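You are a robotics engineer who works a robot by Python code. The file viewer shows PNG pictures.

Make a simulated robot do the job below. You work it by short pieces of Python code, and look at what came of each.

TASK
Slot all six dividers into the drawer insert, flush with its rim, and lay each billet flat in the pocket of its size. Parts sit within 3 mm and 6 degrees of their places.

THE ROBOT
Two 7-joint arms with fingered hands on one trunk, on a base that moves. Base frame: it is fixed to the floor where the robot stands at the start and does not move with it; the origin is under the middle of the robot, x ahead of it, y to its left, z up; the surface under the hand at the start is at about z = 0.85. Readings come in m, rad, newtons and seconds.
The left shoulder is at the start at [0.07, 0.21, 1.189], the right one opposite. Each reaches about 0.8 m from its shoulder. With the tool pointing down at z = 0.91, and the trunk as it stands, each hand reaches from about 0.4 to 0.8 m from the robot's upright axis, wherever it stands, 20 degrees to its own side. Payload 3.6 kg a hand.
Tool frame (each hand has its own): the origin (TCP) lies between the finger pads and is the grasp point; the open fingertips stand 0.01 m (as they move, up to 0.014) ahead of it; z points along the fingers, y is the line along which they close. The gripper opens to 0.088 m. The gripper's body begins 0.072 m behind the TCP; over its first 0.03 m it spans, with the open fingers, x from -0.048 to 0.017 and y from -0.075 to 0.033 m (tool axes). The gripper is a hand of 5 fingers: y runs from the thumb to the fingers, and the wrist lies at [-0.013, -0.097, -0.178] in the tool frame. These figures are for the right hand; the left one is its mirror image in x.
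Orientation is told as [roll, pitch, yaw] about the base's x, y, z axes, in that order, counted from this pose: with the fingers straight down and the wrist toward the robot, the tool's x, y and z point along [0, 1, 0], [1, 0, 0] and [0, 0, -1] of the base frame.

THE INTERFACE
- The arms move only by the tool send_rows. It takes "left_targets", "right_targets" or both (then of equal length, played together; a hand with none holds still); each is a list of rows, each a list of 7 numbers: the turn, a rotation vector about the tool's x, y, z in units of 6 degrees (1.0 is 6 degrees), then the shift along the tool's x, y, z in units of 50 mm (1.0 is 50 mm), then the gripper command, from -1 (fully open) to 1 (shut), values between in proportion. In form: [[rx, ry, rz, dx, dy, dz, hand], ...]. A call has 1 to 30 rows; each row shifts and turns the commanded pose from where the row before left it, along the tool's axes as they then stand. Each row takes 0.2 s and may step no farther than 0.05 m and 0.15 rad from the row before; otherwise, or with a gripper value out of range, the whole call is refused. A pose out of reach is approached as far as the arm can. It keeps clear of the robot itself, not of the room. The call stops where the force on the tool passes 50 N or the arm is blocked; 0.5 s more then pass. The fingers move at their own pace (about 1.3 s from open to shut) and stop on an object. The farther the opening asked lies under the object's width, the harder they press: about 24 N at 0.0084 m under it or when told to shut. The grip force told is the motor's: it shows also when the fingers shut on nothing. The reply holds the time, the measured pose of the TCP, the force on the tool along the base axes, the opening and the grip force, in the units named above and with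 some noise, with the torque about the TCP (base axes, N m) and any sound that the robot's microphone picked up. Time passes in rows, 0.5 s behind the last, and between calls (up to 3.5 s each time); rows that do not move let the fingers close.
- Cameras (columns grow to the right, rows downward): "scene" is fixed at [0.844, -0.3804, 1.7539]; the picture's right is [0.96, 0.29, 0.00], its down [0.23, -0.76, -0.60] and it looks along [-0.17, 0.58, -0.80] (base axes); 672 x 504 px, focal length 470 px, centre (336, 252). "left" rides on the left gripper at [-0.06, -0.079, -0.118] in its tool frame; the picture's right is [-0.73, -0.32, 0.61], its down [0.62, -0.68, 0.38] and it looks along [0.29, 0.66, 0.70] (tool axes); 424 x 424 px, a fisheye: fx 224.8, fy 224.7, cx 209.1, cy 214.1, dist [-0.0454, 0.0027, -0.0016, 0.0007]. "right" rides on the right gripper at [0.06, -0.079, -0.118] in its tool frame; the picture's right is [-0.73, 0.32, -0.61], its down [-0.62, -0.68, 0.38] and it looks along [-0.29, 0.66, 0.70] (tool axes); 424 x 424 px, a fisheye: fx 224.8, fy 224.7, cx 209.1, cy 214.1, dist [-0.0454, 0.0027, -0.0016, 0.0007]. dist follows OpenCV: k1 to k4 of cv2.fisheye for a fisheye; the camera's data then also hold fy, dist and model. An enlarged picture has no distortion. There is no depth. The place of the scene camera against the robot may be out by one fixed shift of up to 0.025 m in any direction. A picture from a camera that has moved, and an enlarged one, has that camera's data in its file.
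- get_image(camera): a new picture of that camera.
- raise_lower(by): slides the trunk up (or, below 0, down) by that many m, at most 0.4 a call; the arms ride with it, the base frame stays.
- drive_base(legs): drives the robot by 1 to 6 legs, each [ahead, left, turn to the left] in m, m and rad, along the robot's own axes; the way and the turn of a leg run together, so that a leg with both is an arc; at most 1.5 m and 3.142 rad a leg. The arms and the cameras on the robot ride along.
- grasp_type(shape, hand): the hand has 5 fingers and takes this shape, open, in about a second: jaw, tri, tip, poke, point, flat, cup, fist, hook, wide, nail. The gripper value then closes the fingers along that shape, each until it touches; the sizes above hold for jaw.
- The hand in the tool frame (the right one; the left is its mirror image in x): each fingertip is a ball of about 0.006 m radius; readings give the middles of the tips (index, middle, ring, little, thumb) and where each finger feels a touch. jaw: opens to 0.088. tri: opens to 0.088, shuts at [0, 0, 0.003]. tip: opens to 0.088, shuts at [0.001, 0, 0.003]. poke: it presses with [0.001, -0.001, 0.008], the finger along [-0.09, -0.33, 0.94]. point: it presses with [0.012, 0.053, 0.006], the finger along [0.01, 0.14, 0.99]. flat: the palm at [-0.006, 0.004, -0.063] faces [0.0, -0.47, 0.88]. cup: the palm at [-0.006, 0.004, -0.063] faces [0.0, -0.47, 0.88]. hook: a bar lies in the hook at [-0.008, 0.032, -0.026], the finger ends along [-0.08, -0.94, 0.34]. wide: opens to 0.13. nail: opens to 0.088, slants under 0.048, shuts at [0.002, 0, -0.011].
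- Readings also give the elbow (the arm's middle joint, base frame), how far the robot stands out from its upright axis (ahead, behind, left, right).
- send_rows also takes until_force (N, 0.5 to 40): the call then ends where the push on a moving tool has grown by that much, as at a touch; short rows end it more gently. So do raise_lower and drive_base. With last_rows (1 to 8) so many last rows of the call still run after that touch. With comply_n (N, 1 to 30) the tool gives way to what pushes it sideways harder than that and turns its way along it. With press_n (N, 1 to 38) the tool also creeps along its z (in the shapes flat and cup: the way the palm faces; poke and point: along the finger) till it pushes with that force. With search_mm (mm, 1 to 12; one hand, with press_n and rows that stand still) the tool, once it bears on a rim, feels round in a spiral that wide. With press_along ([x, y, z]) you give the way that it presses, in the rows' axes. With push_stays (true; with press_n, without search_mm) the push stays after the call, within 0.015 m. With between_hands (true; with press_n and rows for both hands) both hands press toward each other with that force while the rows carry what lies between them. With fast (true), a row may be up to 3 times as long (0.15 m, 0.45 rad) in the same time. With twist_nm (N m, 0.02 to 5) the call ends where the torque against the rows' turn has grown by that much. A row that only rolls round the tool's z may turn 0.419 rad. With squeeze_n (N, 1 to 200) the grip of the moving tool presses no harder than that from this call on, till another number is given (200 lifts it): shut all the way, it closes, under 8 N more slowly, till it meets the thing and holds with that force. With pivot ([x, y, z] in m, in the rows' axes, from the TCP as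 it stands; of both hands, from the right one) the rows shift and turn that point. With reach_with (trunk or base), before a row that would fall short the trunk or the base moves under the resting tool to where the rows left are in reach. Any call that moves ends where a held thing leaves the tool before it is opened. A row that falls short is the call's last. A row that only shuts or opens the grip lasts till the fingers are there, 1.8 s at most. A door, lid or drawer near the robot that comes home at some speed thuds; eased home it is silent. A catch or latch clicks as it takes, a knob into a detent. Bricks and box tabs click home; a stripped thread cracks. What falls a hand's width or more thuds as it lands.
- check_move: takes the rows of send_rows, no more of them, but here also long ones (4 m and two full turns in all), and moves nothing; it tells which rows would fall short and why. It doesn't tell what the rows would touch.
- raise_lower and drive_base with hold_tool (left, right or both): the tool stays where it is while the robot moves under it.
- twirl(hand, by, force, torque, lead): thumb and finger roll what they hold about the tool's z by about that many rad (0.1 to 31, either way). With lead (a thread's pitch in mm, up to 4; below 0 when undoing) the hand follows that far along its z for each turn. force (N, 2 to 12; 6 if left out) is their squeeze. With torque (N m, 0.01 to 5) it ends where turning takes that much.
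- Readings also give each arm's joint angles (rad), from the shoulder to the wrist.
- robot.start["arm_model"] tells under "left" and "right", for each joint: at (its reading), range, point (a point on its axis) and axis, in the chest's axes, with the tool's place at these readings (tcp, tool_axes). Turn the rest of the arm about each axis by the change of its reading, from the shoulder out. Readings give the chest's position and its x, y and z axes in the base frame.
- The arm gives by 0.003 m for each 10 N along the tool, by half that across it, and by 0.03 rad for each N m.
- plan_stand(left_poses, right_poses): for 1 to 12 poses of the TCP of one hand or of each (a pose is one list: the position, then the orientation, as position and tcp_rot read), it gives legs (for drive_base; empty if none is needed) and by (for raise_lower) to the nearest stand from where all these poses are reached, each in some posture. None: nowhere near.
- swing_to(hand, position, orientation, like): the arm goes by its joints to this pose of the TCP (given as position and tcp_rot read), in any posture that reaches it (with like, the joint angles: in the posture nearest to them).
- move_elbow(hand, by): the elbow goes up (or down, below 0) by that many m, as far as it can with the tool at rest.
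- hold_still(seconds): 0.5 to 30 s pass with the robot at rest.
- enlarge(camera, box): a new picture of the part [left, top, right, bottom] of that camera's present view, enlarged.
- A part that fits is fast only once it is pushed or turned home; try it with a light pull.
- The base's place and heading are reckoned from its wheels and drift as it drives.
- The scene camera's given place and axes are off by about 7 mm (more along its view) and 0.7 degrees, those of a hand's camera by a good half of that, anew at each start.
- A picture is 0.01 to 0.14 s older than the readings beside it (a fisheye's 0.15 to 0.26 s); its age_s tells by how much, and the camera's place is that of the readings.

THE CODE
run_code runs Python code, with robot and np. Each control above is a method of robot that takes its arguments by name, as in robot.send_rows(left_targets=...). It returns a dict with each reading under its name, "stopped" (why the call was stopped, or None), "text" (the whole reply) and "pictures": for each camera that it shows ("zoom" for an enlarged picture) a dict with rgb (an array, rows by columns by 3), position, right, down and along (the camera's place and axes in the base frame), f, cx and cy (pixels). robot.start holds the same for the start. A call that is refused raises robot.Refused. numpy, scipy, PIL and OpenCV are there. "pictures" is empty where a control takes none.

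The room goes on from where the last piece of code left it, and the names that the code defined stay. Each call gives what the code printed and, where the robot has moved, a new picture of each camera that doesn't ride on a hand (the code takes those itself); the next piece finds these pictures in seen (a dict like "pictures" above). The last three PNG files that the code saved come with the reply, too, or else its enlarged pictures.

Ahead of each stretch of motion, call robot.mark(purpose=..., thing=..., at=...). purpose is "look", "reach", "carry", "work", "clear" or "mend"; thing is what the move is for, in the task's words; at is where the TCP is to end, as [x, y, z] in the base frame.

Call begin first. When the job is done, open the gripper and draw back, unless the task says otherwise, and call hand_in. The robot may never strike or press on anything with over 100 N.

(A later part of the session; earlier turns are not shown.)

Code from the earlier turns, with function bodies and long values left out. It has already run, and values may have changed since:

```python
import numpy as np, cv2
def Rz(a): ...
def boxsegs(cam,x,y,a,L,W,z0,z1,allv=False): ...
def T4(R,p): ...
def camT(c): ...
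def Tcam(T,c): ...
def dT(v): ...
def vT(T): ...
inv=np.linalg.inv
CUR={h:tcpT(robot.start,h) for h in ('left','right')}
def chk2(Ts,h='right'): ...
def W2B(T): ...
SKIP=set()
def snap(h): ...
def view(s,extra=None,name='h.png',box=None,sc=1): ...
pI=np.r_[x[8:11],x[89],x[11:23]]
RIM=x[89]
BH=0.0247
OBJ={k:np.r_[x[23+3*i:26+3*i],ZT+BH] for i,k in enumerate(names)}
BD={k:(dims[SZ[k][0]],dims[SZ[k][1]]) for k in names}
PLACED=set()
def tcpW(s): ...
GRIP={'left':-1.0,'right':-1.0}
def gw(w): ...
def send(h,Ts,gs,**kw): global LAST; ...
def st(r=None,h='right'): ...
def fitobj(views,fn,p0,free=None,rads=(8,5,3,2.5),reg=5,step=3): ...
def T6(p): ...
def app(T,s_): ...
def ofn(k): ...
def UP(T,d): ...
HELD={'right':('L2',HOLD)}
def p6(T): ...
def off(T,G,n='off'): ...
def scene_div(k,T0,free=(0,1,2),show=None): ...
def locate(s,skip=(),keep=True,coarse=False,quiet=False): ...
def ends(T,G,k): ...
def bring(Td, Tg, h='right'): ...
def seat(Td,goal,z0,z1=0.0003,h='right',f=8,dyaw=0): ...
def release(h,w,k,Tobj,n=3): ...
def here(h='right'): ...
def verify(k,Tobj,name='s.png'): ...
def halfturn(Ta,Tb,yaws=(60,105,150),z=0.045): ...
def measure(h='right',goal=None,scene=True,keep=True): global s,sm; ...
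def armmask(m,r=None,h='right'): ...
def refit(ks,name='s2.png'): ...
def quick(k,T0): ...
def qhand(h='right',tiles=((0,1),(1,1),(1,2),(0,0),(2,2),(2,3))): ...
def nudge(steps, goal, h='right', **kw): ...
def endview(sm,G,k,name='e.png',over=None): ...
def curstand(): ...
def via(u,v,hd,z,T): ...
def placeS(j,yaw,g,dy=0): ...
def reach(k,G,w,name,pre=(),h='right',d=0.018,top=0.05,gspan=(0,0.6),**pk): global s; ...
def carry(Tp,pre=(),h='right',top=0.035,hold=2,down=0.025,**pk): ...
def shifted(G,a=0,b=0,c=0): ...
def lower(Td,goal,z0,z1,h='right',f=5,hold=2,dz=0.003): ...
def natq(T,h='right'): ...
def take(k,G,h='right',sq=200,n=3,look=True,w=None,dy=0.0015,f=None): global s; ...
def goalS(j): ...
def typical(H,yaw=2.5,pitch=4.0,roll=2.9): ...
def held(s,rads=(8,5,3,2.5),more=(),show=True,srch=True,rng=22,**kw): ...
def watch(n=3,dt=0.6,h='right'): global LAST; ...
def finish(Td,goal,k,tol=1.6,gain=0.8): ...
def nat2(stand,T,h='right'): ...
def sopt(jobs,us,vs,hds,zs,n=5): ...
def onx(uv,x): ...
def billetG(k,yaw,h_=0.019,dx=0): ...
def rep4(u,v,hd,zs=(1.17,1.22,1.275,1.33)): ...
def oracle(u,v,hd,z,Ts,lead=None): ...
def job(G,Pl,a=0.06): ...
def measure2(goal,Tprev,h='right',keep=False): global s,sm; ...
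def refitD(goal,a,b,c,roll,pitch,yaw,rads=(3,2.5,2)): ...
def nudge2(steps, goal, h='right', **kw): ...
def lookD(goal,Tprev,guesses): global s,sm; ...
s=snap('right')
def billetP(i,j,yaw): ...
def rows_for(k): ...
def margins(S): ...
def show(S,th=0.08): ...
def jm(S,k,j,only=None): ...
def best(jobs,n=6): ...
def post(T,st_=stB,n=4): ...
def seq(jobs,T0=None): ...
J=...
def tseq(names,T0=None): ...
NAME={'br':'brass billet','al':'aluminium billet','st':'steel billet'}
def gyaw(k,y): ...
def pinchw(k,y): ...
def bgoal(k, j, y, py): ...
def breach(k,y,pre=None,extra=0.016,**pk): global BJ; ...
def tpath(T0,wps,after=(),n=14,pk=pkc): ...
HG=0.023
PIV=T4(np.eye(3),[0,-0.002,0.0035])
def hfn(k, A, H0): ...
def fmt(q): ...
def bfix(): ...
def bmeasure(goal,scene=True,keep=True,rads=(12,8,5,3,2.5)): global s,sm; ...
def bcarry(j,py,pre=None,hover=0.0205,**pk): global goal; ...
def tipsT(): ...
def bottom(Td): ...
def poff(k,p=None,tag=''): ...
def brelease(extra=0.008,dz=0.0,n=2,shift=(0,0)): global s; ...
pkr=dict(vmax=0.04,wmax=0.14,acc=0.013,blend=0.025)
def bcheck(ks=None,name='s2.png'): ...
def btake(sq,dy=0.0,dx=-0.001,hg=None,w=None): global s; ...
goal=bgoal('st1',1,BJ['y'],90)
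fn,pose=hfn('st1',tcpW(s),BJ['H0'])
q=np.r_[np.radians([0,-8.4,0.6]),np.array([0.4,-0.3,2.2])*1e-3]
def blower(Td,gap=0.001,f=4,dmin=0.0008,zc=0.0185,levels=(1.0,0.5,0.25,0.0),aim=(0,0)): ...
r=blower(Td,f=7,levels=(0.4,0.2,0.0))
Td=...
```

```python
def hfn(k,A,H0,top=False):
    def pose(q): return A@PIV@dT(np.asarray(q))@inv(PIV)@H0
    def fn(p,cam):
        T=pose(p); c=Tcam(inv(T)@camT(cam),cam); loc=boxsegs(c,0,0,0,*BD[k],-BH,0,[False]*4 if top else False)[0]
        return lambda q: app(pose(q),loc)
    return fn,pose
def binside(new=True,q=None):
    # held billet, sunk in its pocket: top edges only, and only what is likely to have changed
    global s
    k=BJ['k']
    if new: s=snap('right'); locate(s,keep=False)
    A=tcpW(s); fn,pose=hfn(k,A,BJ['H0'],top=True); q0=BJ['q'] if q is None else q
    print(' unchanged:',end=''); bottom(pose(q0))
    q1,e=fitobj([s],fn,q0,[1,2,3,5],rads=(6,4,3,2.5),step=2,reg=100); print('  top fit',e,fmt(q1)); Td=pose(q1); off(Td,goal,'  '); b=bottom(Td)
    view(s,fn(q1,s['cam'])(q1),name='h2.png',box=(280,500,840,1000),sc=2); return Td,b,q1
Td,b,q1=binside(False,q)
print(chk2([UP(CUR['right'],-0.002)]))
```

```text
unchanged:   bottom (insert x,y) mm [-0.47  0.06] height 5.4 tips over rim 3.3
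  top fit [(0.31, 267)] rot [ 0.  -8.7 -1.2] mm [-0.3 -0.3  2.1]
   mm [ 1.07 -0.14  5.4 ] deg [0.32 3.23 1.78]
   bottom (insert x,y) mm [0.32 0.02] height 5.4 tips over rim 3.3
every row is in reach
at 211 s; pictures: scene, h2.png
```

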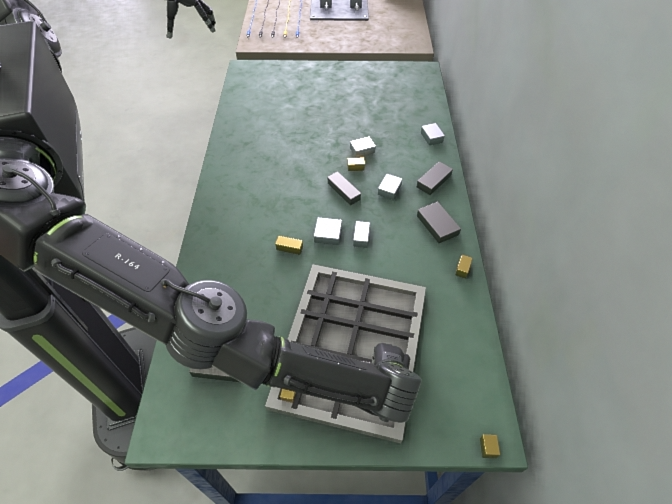

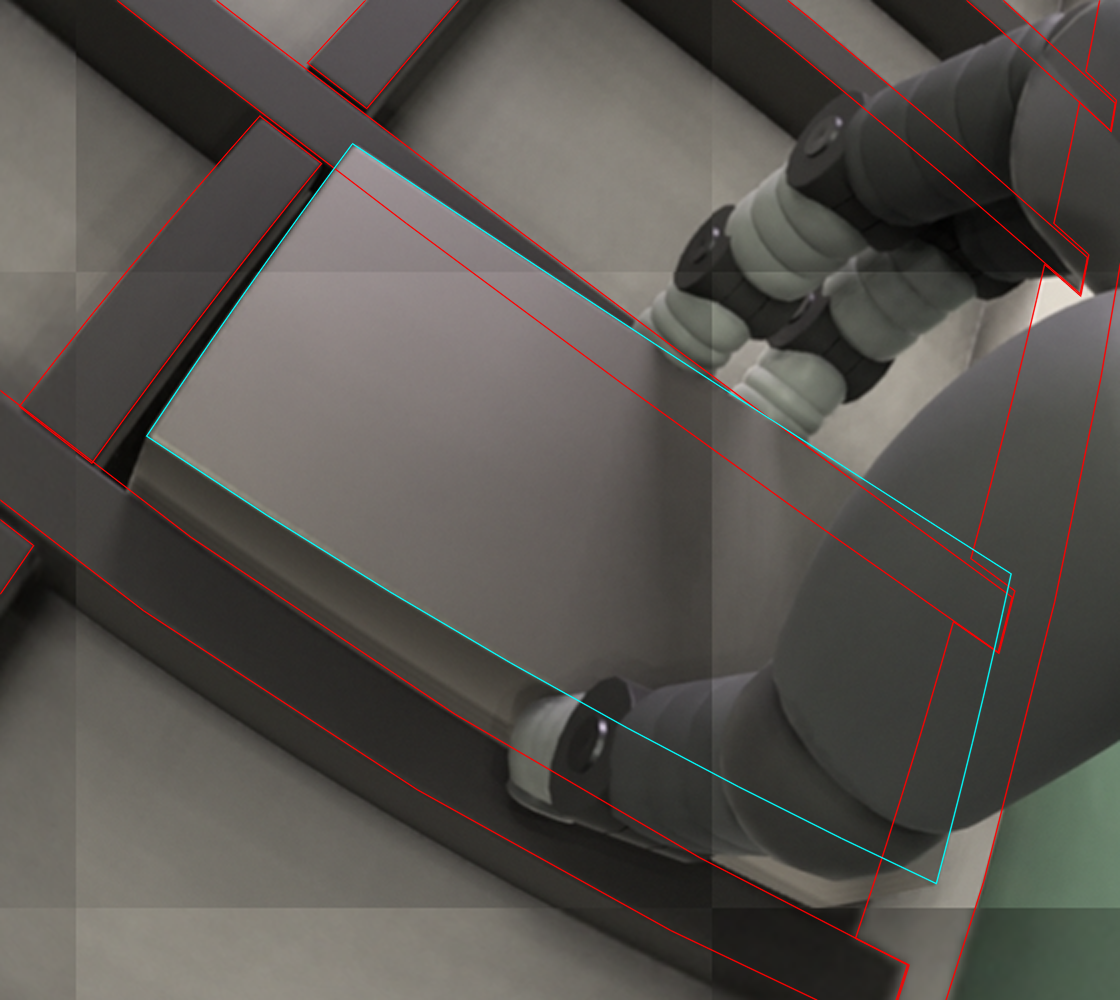

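```python
def brelease(extra=0.008,dz=0.0,n=2,shift=(0,0),yaw=0.0):
    global s
    k=BJ['k']; T=UP(here(),-dz); T[:2,3]+=Rz(pI[2])[:2,:2]@np.array(shift); T[:3,:3]=Rz(np.radians(yaw))@T[:3,:3]; T=W2B(T)
    pre=[T,T] if dz or any(shift) or yaw else []
    if pre: send('right',pre,[GRIP['right']]*2) if False else None
    else: robot.mark(purpose='clear',thing=NAME[k[:2]],at=W2B(UP(here(),0.045))[:3,3].tolist())
    r=send('right',pre+[T]*n,[GRIP['right']]*len(pre)+[gw(BJ['w']+extra)]*n); st(r); print('   tips',tipsT().tolist())
    HELD['right']=None; OBJ[k]=p6(goal)[:4]; PLACED.add(k)
    s=snap('right'); locate(s,keep=False); SKIP.discard(k)
    p,e=fitobj([s],ofn(k),OBJ[k],[0,1,2],rads=(12,8,5,3,2.5),step=2); OBJ[k]=p; poff(k,tag=str(e)); pg=p6(goal)[:4]
    view(s,ofn(k)(pg,s['cam'])(pg),name='h2.png',box=(280,500,840,1000),sc=2)
brelease(0.007,dz=0.002,yaw=-1.0)
```

```text
t=213.9 W [ 0.8182 -0.0131  0.8799] [ 5.38  0.33 93.03] err [ 0.6 -0.  -1.9] [-0.18  0.04  0.2 ] F [-0.5, 2.1, 0.2] M [0.03, -0.01, 0.01] open 0.0526 0.1 q [ 1.1   0.82 -1.57  0.44  2.45 -1.22 -1.66]
    right_touch: [-, [-0.0057, 0.0316, 0.01], -, -, -]
    right joints allow a turn about the tool's z of: [0.698, 0.0]
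   tips [[0.0077, 0.0322, 0.0031], [-0.0071, 0.0324, 0.003], [-0.0003, -0.0331, 0.002]]
locate err 0.46 inl 1937 / 2732 dTCP mm [-0.5 -0.3  2.3] deg [0.01 0.14 0.02]
   st1 [(0.16, 287)] off (insert x,y) mm [-0.44 -1.64] yaw 0.24
at 214 s; pictures: scene, h2.png
```

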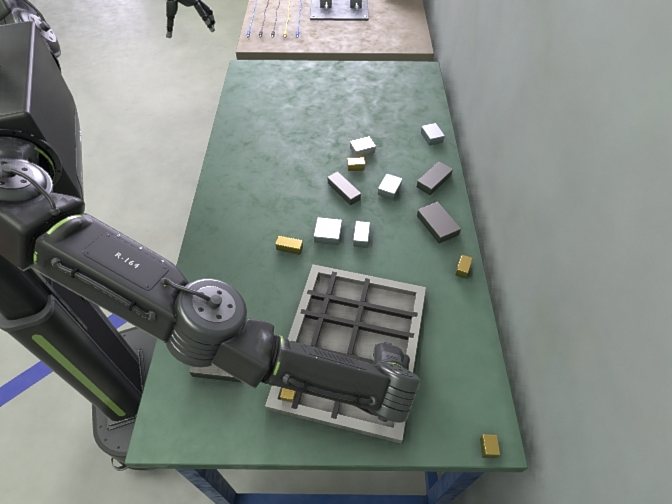

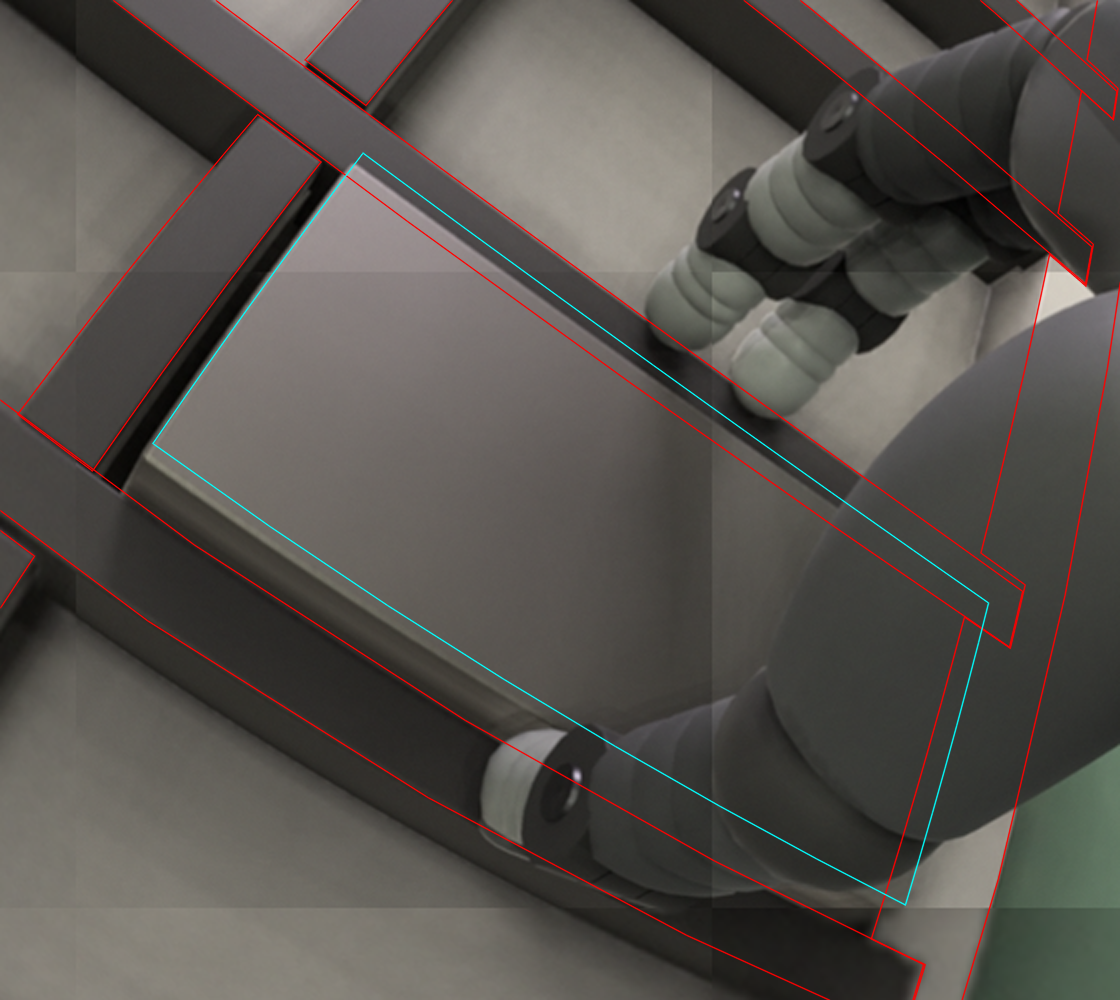

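```python
G=billetG('st5',gyaw('st5',100),HG)
print(tpath(here(),[UP(here(),0.05),UP(G,0.05),UP(G,0.018)],seq([J['st5']])[1:]+seq([J['br2']]),pk=pkr))
robot.mark(purpose='clear',thing='steel billet',at=W2B(UP(here(),0.045))[:3,3].tolist())
ok=breach('st5',100,pre=[UP(here(),0.05)],gspan=(0.25,0.7))
if ok: smI=bcheck()
```

```text
(13, 14, 'every row is in reach')
t=217.8 W [ 0.5111 -0.0825  0.8909] [  0.1    0.33 100.42] err [ 0.9 -1.2 -0.1] [-0.34  0.04  0.33] F [0.3, 0.4, 0.0] M [0.01, 0.01, 0.03] open 0.0594 0.1 q [ 0.99  1.75 -1.9   2.17  1.99 -0.36 -1.33]
    right joints allow a turn about the tool's z of: [0.175, -2.793]
   tips [[0.0076, 0.0359, 0.0032], [-0.0071, 0.0358, 0.0029], [-0.0214, -0.0056, -0.0462], [-0.0303, -0.0075, -0.0524], [-0.0005, -0.0363, 0.002]]
locate err 0.38 inl 584 / 791 dTCP mm [-3.1 -1.   0.6] deg [ 0.12  0.   -0.04]
cam [ 0.508  -0.0836  0.8915] [  0.08   0.21 100.38]
goal [ 0.5102 -0.0813  0.873 ] [  0.    0.  100.1]
object moved [0.1  0.02 0.   0.  ] [(0.24, 334)]
insert shift [-0.08  0.07  0.    0.  ] [(0.13, 2133)]
   st1 [(0.3, 424)] off (insert x,y) mm [-0.31 -1.51] yaw 0.33
   br4 [(0.32, 203)] off (insert x,y) mm [0.96 0.28] yaw 3.43
at 218 s; pictures: scene, h.png, s2.png
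```

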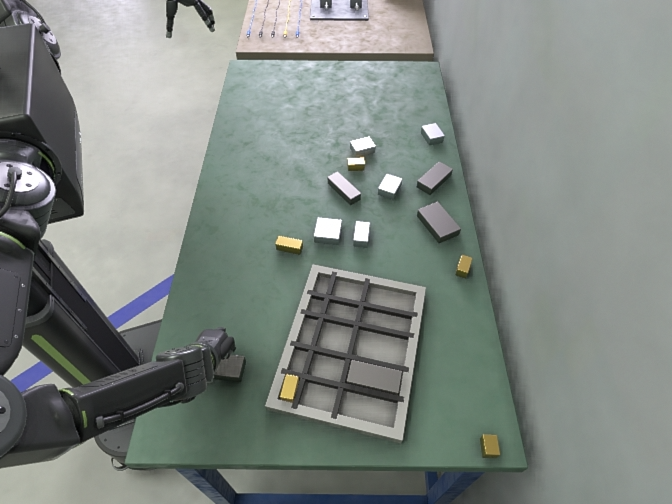

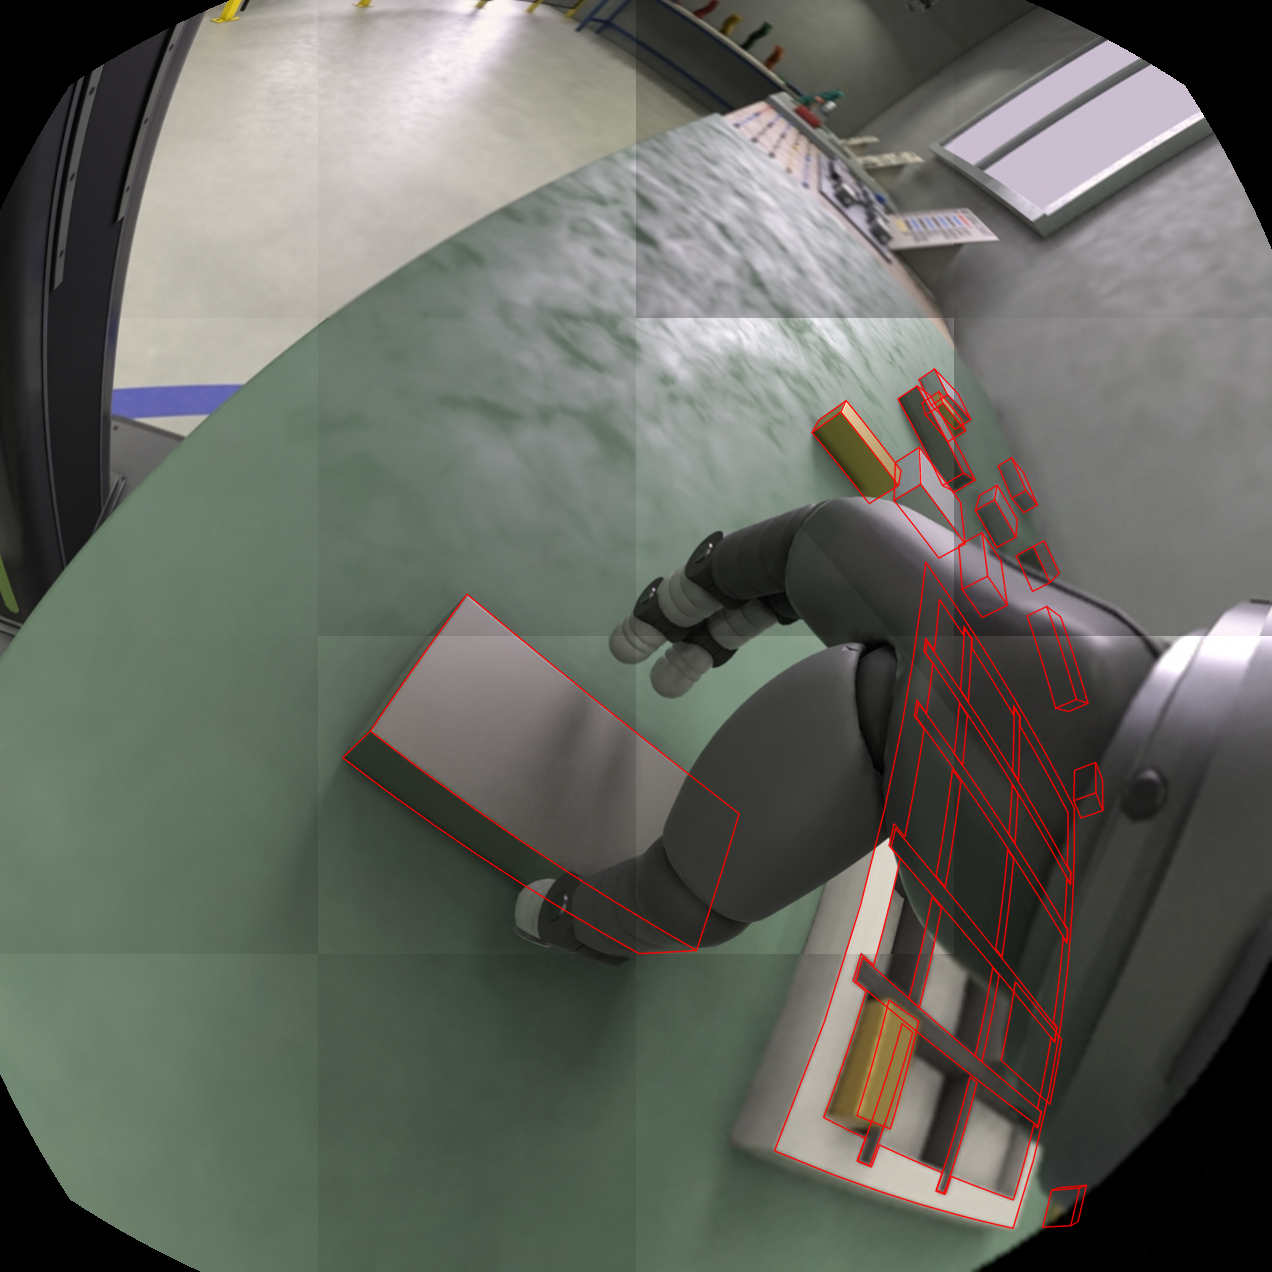

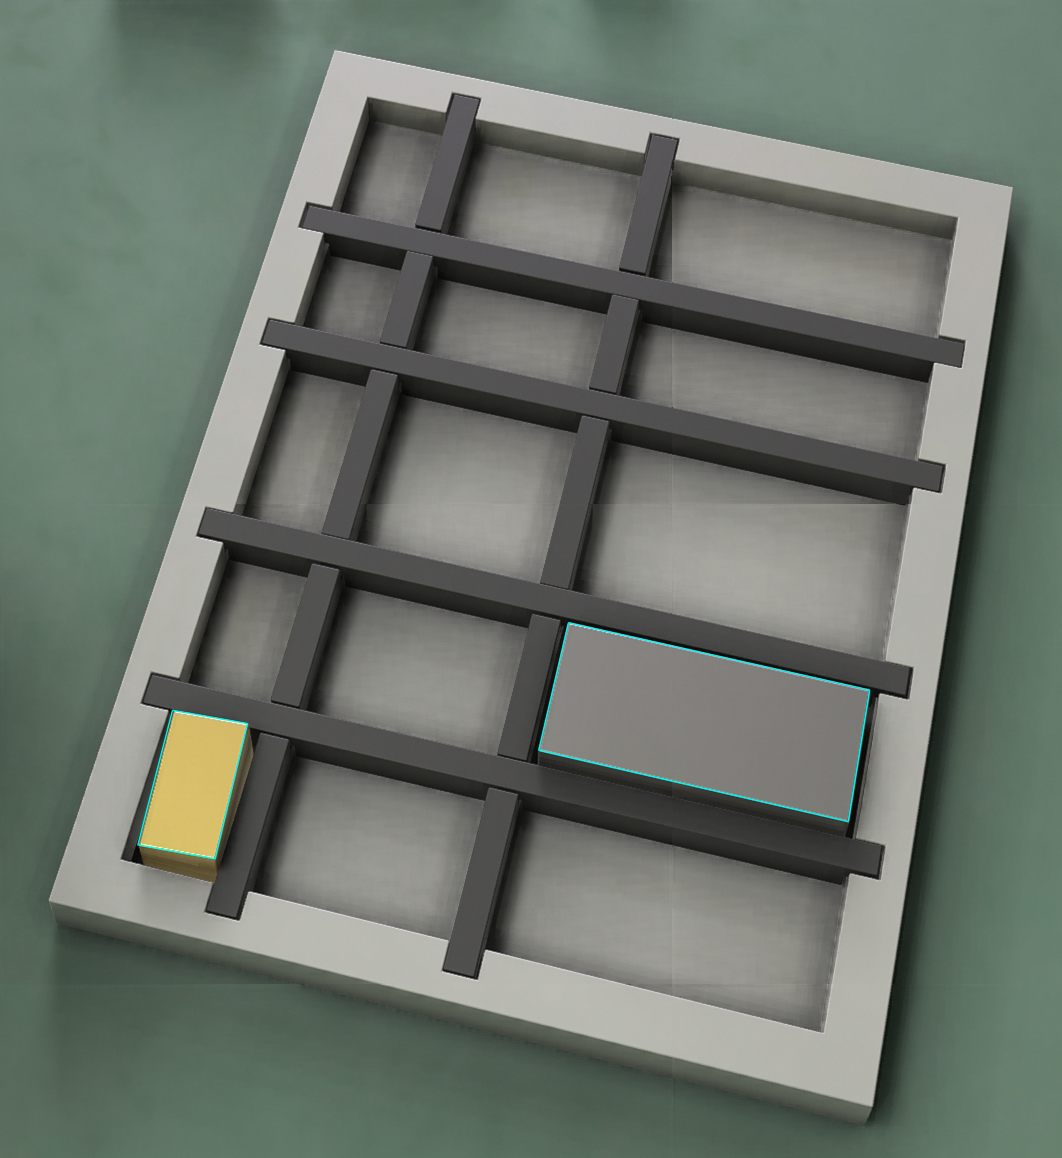

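```python
ok=btake(200,dx=0.0,hg=0.0215)
```

```text
t=218.9 W [ 0.5134 -0.0799  0.8697] [ 0.33 -0.36 99.85] err [ 0.8 -0.9 -1.4] [0.08 0.43 0.04] F [0.7, 0.1, -0.5] M [0.03, 0.03, -0.02] open 0.0594 0.1 q [ 0.99  1.68 -1.96  2.11  2.08 -0.3  -1.42]
    right joints allow a turn about the tool's z of: [0.175, -2.967]
t=220.8 W [ 0.5129 -0.0802  0.8694] [ 0.33 -0.24 99.85] err [ 0.3 -1.2 -1.7] [-0.04  0.41  0.04] F [-0.6, -0.4, 0.1] M [-0.01, 0.01, 0.03] open 0.0347 24.1 q [ 0.99  1.68 -1.96  2.11  2.08 -0.3  -1.42]
    right_touch: [[0.0071, 0.0215, 0.0035], [-0.0084, 0.0222, 0.0027], -, -, [-0.0005, -0.0232, 0.0021]]
    right joints allow a turn about the tool's z of: [0.175, -2.967]
   tips [[0.0073, 0.0251, 0.0026], [-0.0085, 0.0252, 0.0032], [-0.0208, -0.0051, -0.0522], [-0.0294, -0.0071, -0.0568], [-0.0001, -0.0253, 0.0023]]
locate err 0.41 inl 363 / 550 dTCP mm [-1.6 -0.8  0.4] deg [ 0.1  -0.08  0.17]
cam [ 0.5113 -0.0811  0.8698] [  0.23  -0.33 100.02]
goal [ 0.5103 -0.0813  0.8715] [  0.    0.  100.1]
on table [(0.27, 511)] moved [ 0.93 -0.21  0.32  0.  ] in hand [ 0.2 -0.4 -4.9] | free fit [(0.27, 514)] rot [ 0.   0.2 -0.1] mm [-0.   0.2  0.4]
at 221 s; pictures: scene, h.png
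```

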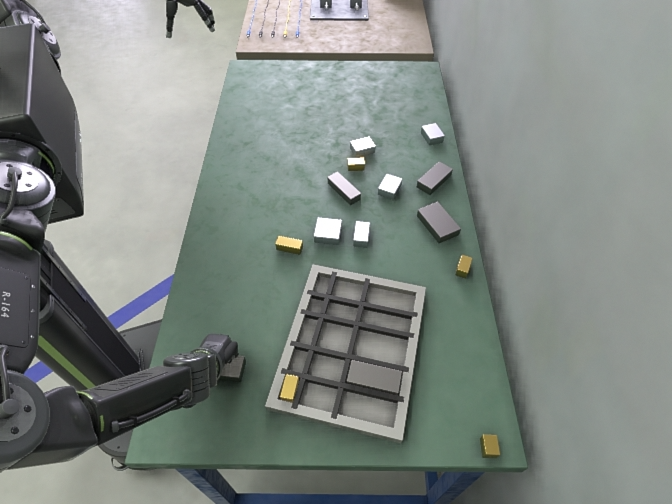

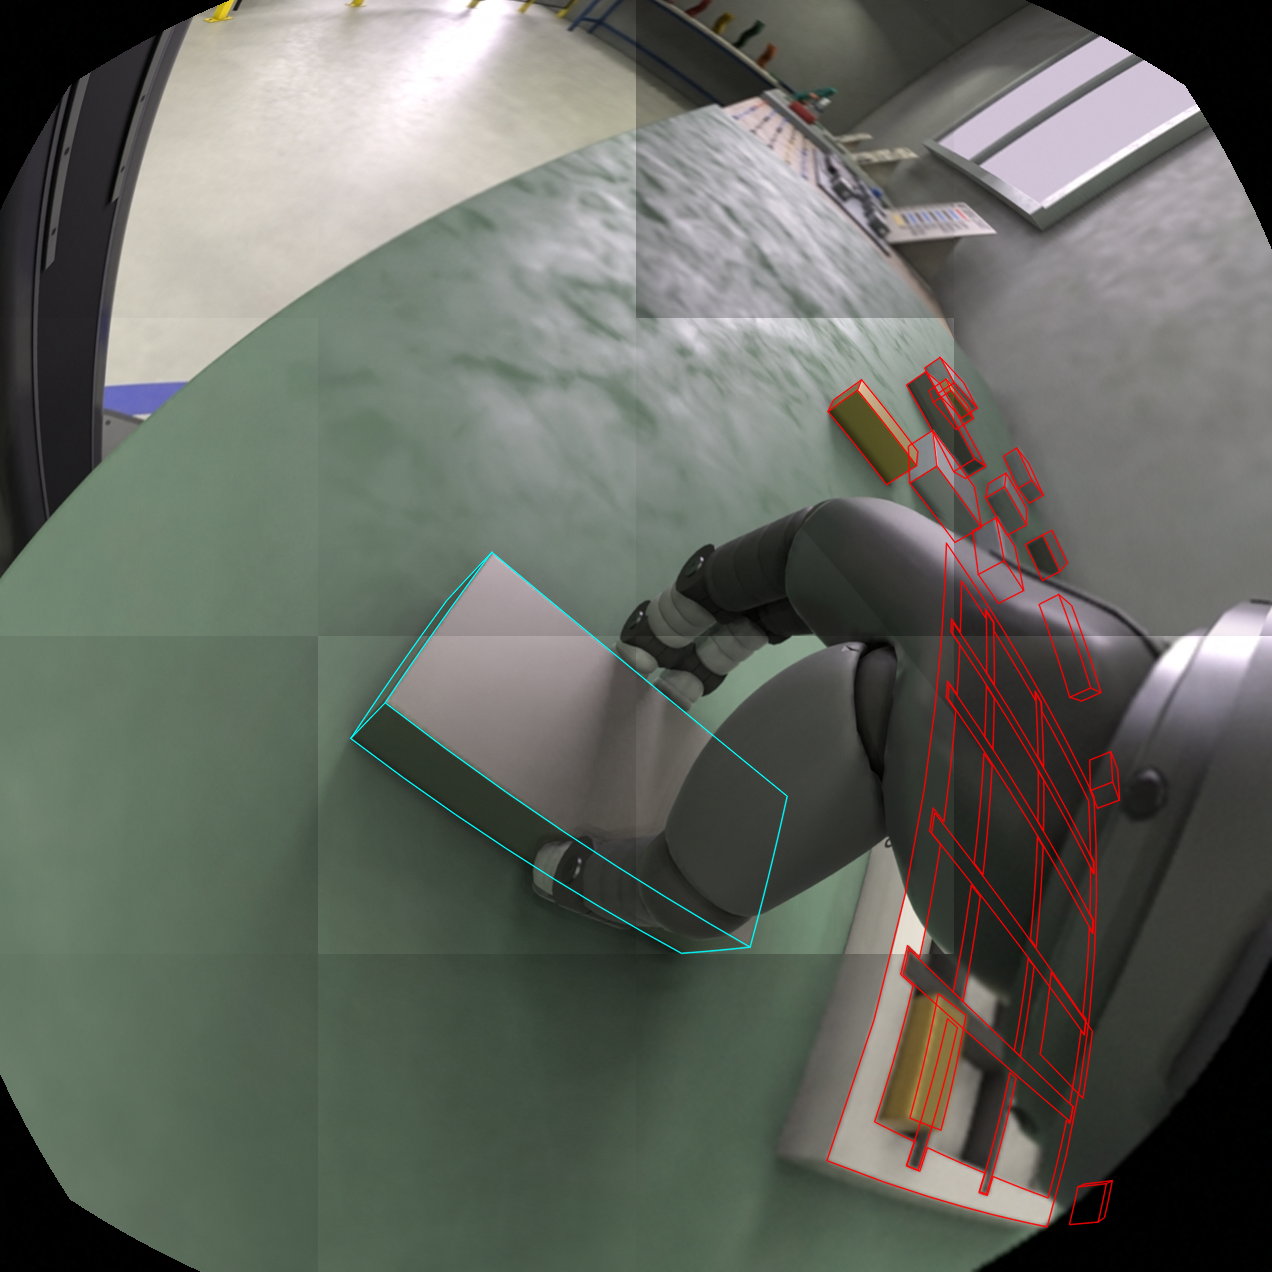

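```python
if bcarry(0,90,pre=[UP(here(),0.065)],vmax=0.033,acc=0.009,hover=0.023): Td=bmeasure(goal,scene=False); b=bottom(Td)
```

```text
rows 16
t=225.6 W [ 0.8202 -0.0769  0.8953] [ 0.28 -0.02 92.98] err [ 1.1 -0.4 -2.6] [-0.31  0.03  0.34] F [-0.1, 0.1, -8.5] M [0.02, 0.0, 0.01] open 0.0319 24.3 q [ 1.11  1.07 -1.64  0.72  2.52 -1.1  -1.73]
    right_touch: [[0.0082, 0.0206, 0.0045], [-0.0071, 0.0219, 0.0039], -, -, [-0.0012, -0.0231, 0.0023]]
    right joints allow a turn about the tool's z of: [0.698, -0.175]
locate err 0.44 inl 1560 / 2394 dTCP mm [-1.  -1.9  1.1] deg [0.01 0.03 0.03]
  5dof [(0.23, 337)] rot [ 0.3 -0.5 -3.5] mm [-0.3  0.   2.3]
  6dof [(0.18, 505)] rot [ 0.2 -0.7 -3.4] mm [-0.3 -0.1  2.2]
hand cam mm [ 0.04 -2.3  19.26] deg [-0.52 -0.55  3.84]
cam [ 0.8192 -0.0789  0.8965] [ 0.31 -0.03 93.  ]
   bottom (insert x,y) mm [ 0.28 -2.51] height 19.3 tips over rim 15.2
at 226 s; pictures: scene, h.png
```

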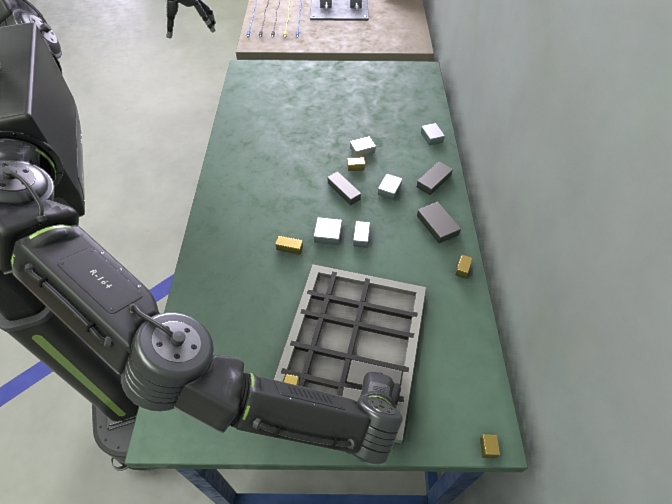

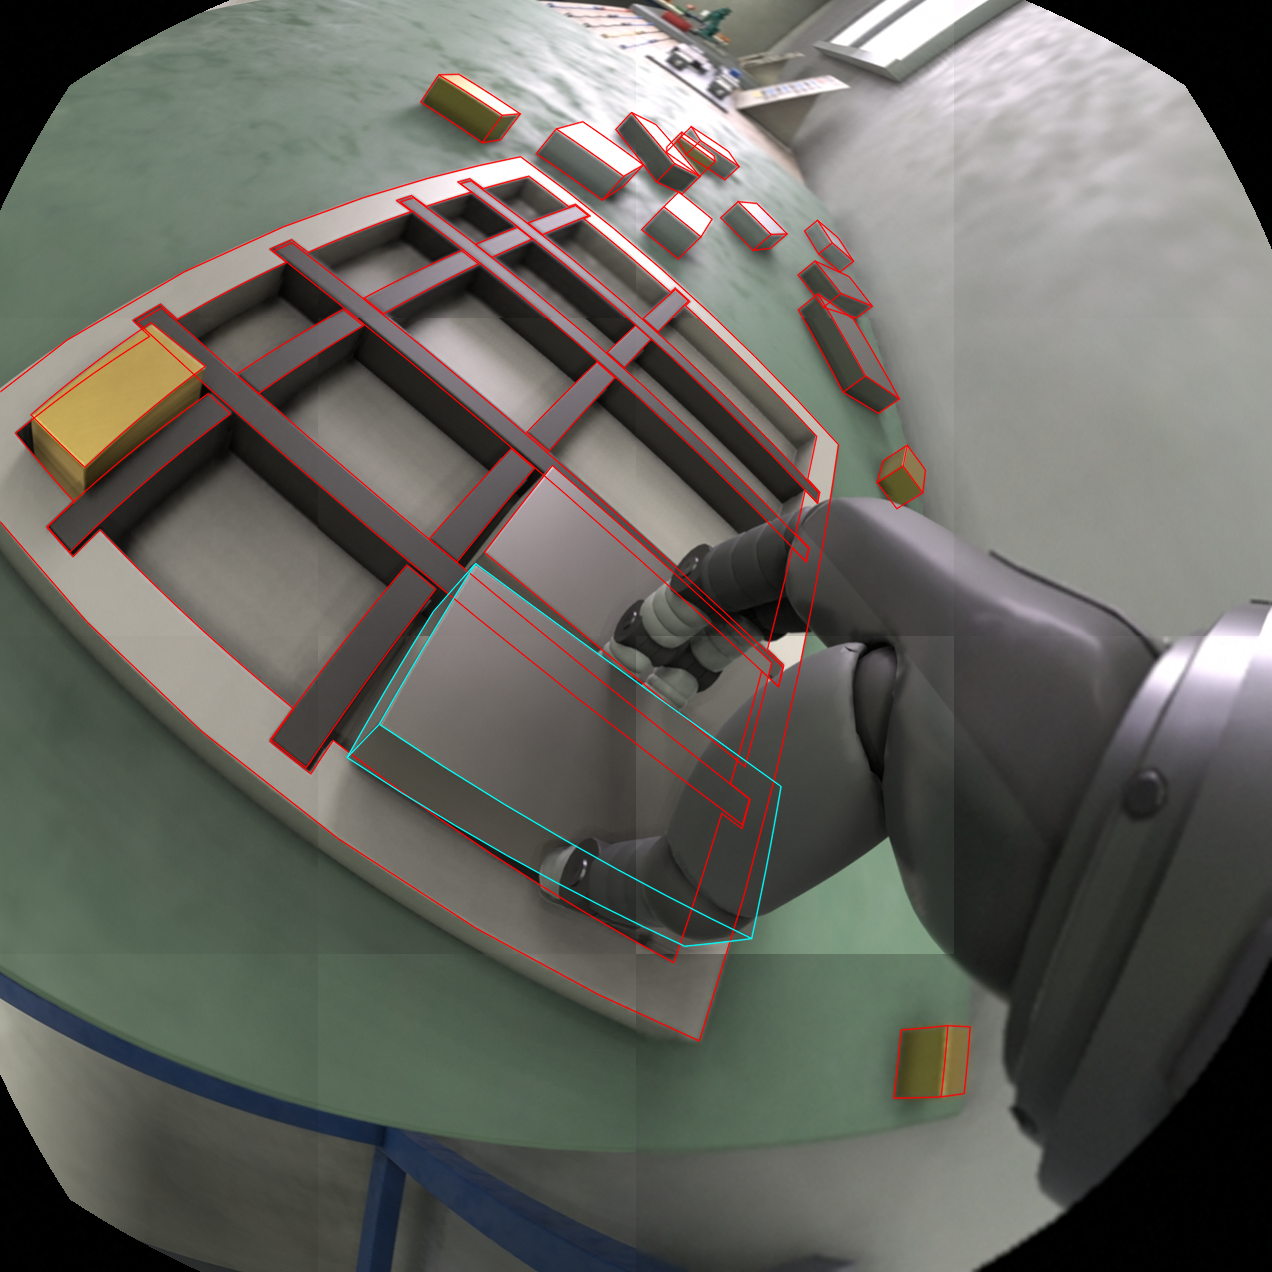

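```python
r=blower(Td,f=6,gap=0.0003)
if r: Td,b,q1=binside()
```

```text
level 1.0 drop mm 5.1
t=227.2 W [ 0.8191 -0.0742  0.8841] [ 1.31 -0.82 88.97] err [0.2 0.1 0.4] [0.   0.49 0.18] F [0.1, 0.1, -8.2] M [-0.01, 0.0, 0.05] open 0.0319 23.8 q [ 1.01  1.05 -1.48  0.68  2.46 -1.08 -1.68]
    right_touch: [[0.0076, 0.021, 0.0038], [-0.0066, 0.0221, 0.0043], -, -, [0.0, -0.0242, 0.0031]]
    right joints allow a turn about the tool's z of: [0.698, -0.175]
locate err 0.46 inl 1594 / 2501 dTCP mm [ 0.1 -1.7  0.6] deg [-0.02 -0.1   0.18]
 unchanged:   bottom (insert x,y) mm [0.14 0.86] height 7.5 tips over rim 3.6
  top fit [(0.07, 251)] rot [ 0.2  0.1 -0.6] mm [ 0.4 -0.   2.6]
   mm [-0.23  0.79  7.19] deg [ 0.28  1.03 -2.83]
   bottom (insert x,y) mm [-0.67  0.92] height 7.2 tips over rim 3.6
at 227 s; pictures: scene, h2.png
```

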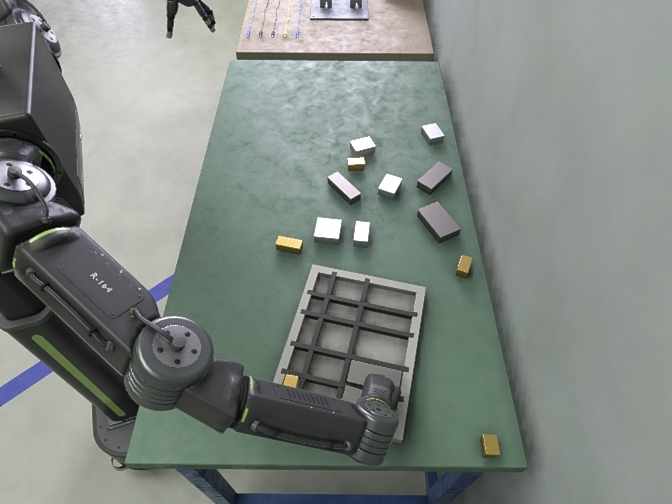

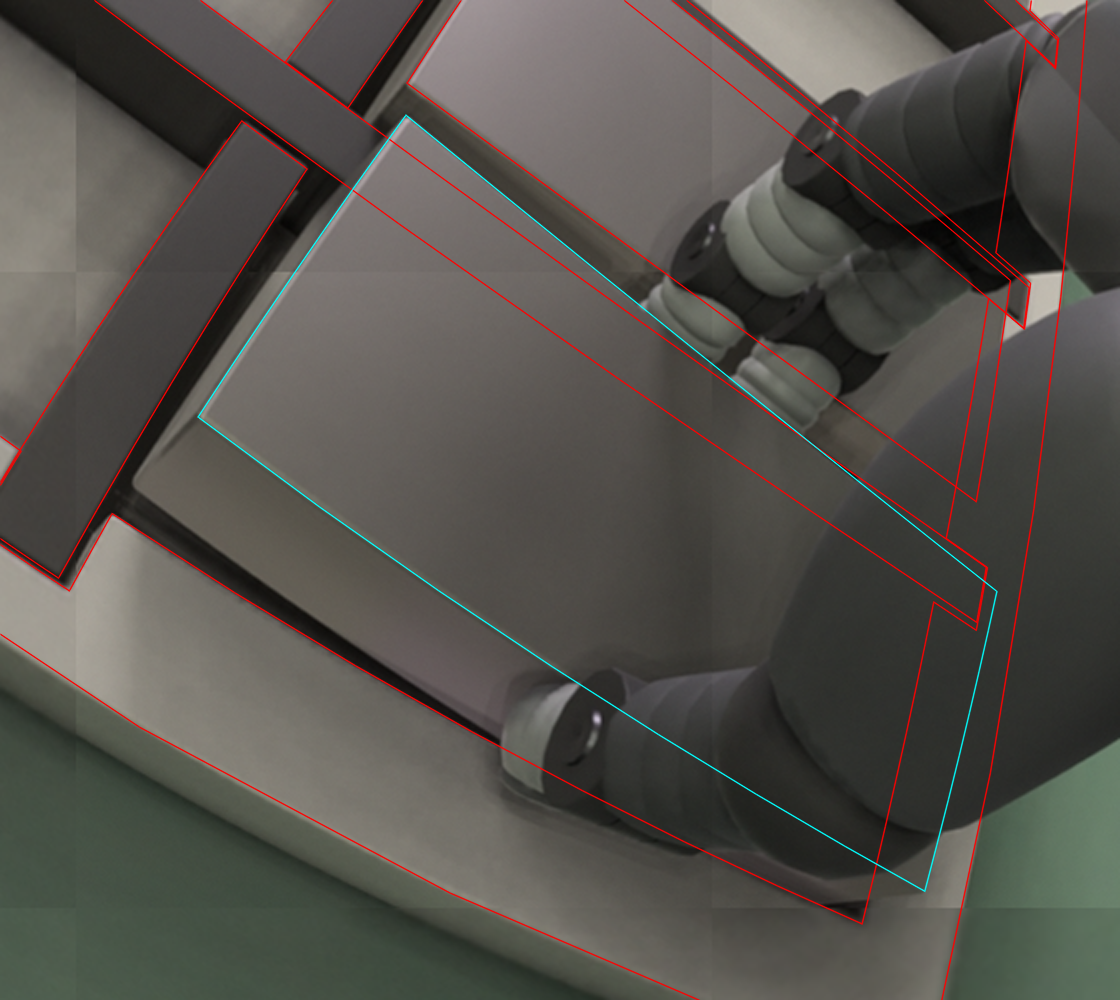

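```python
brelease(0.003,dz=0.0024,yaw=2.0,shift=(0.0003,-0.0002))
```

```text
t=229.2 W [ 0.8195 -0.0753  0.8812] [ 1.02 -1.05 90.74] err [ 0.2 -0.9 -0.1] [ 0.22  0.2  -0.05] F [0.5, -2.6, 2.2] M [0.04, 0.0, 0.0] open 0.0498 0.0 q [ 1.01  1.02 -1.47  0.63  2.46 -1.12 -1.73]
    right_touch: [-, [-0.0062, 0.0394, 0.0015], -, -, -]
    right joints allow a turn about the tool's z of: [0.698, -0.175]
   tips [[0.0066, 0.0299, 0.0039], [-0.0072, 0.0322, 0.0025], [-0.0001, -0.0314, 0.0017]]
locate err 0.48 inl 1556 / 2511 dTCP mm [-1.1 -0.9  1.6] deg [-0.04 -0.06  0.11]
   st5 [(0.08, 239)] off (insert x,y) mm [-1.42  0.04] yaw -2.45
at 229 s; pictures: scene, h2.png
```

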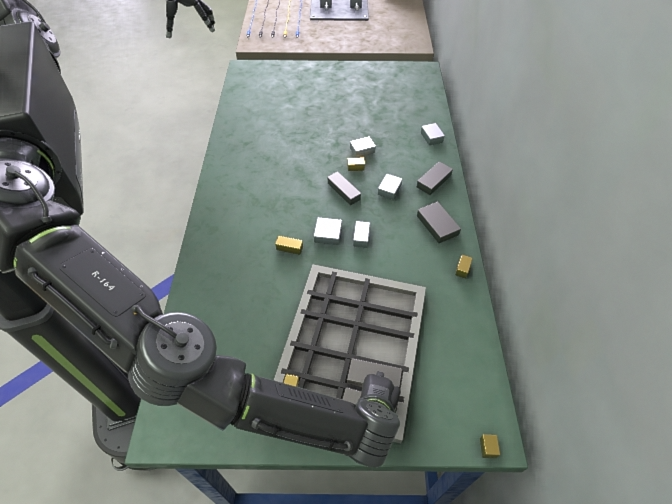

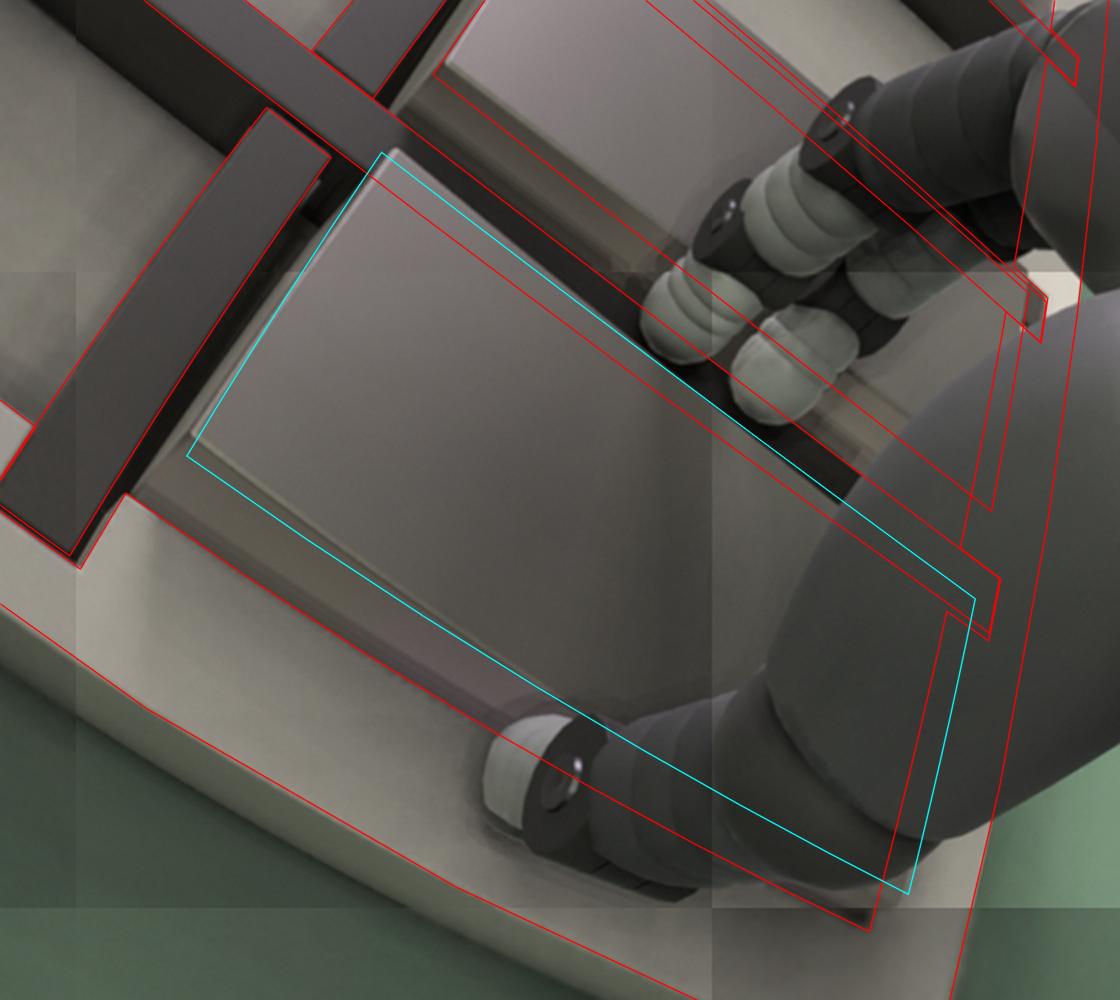

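```python
G=billetG('br2',gyaw('br2',93),HG)
print(tpath(here(),[UP(here(),0.05),UP(G,0.05),UP(G,0.018)],seq([J['br2']])[1:]+seq([J['al4b']]),pk=pkr))
robot.mark(purpose='clear',thing='steel billet',at=W2B(UP(here(),0.045))[:3,3].tolist())
ok=breach('br2',93,pre=[UP(here(),0.05)],gspan=(0.25,0.7))
if ok: smI=bcheck()
```

```text
(16, 15, 'every row is in reach')
t=233.8 W [0.5403 0.248  0.89  ] [ 0.28  0.27 92.86] err [-0.4 -0.7 -1. ] [-0.28  0.26 -0.03] F [-0.3, 0.6, 0.3] M [-0.01, 0.01, 0.01] open 0.0405 0.1 q [ 1.19  0.77 -1.78  1.82  0.98 -0.57  0.29]
    right joints allow a turn about the tool's z of: [1.047, -0.175]
   tips [[0.0063, 0.0254, 0.0036], [-0.0069, 0.0256, 0.003], [-0.021, -0.0054, -0.0466], [-0.0308, -0.0064, -0.0517], [-0.0001, -0.0268, 0.0023]]
locate err 0.34 inl 466 / 626 dTCP mm [-3.3  0.8  0. ] deg [ 0.07 -0.    0.17]
cam [0.537  0.2488 0.89  ] [ 0.27  0.2  93.03]
goal [0.5407 0.2487 0.873 ] [ 0.    0.   92.89]
object moved [ 0.03 -0.02 -0.11  0.  ] [(0.22, 201)]
insert shift [-0.08  0.05  0.    0.  ] [(0.14, 2096)]
   st1 [(0.78, 246)] off (insert x,y) mm [-0.36 -0.68] yaw 1.82
   st5 [(0.17, 442)] off (insert x,y) mm [-0.04  0.1 ] yaw -2.44
   br4 [(0.45, 203)] off (insert x,y) mm [1.06 0.27] yaw 3.79
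at 234 s; pictures: scene, h.png, s2.png
```

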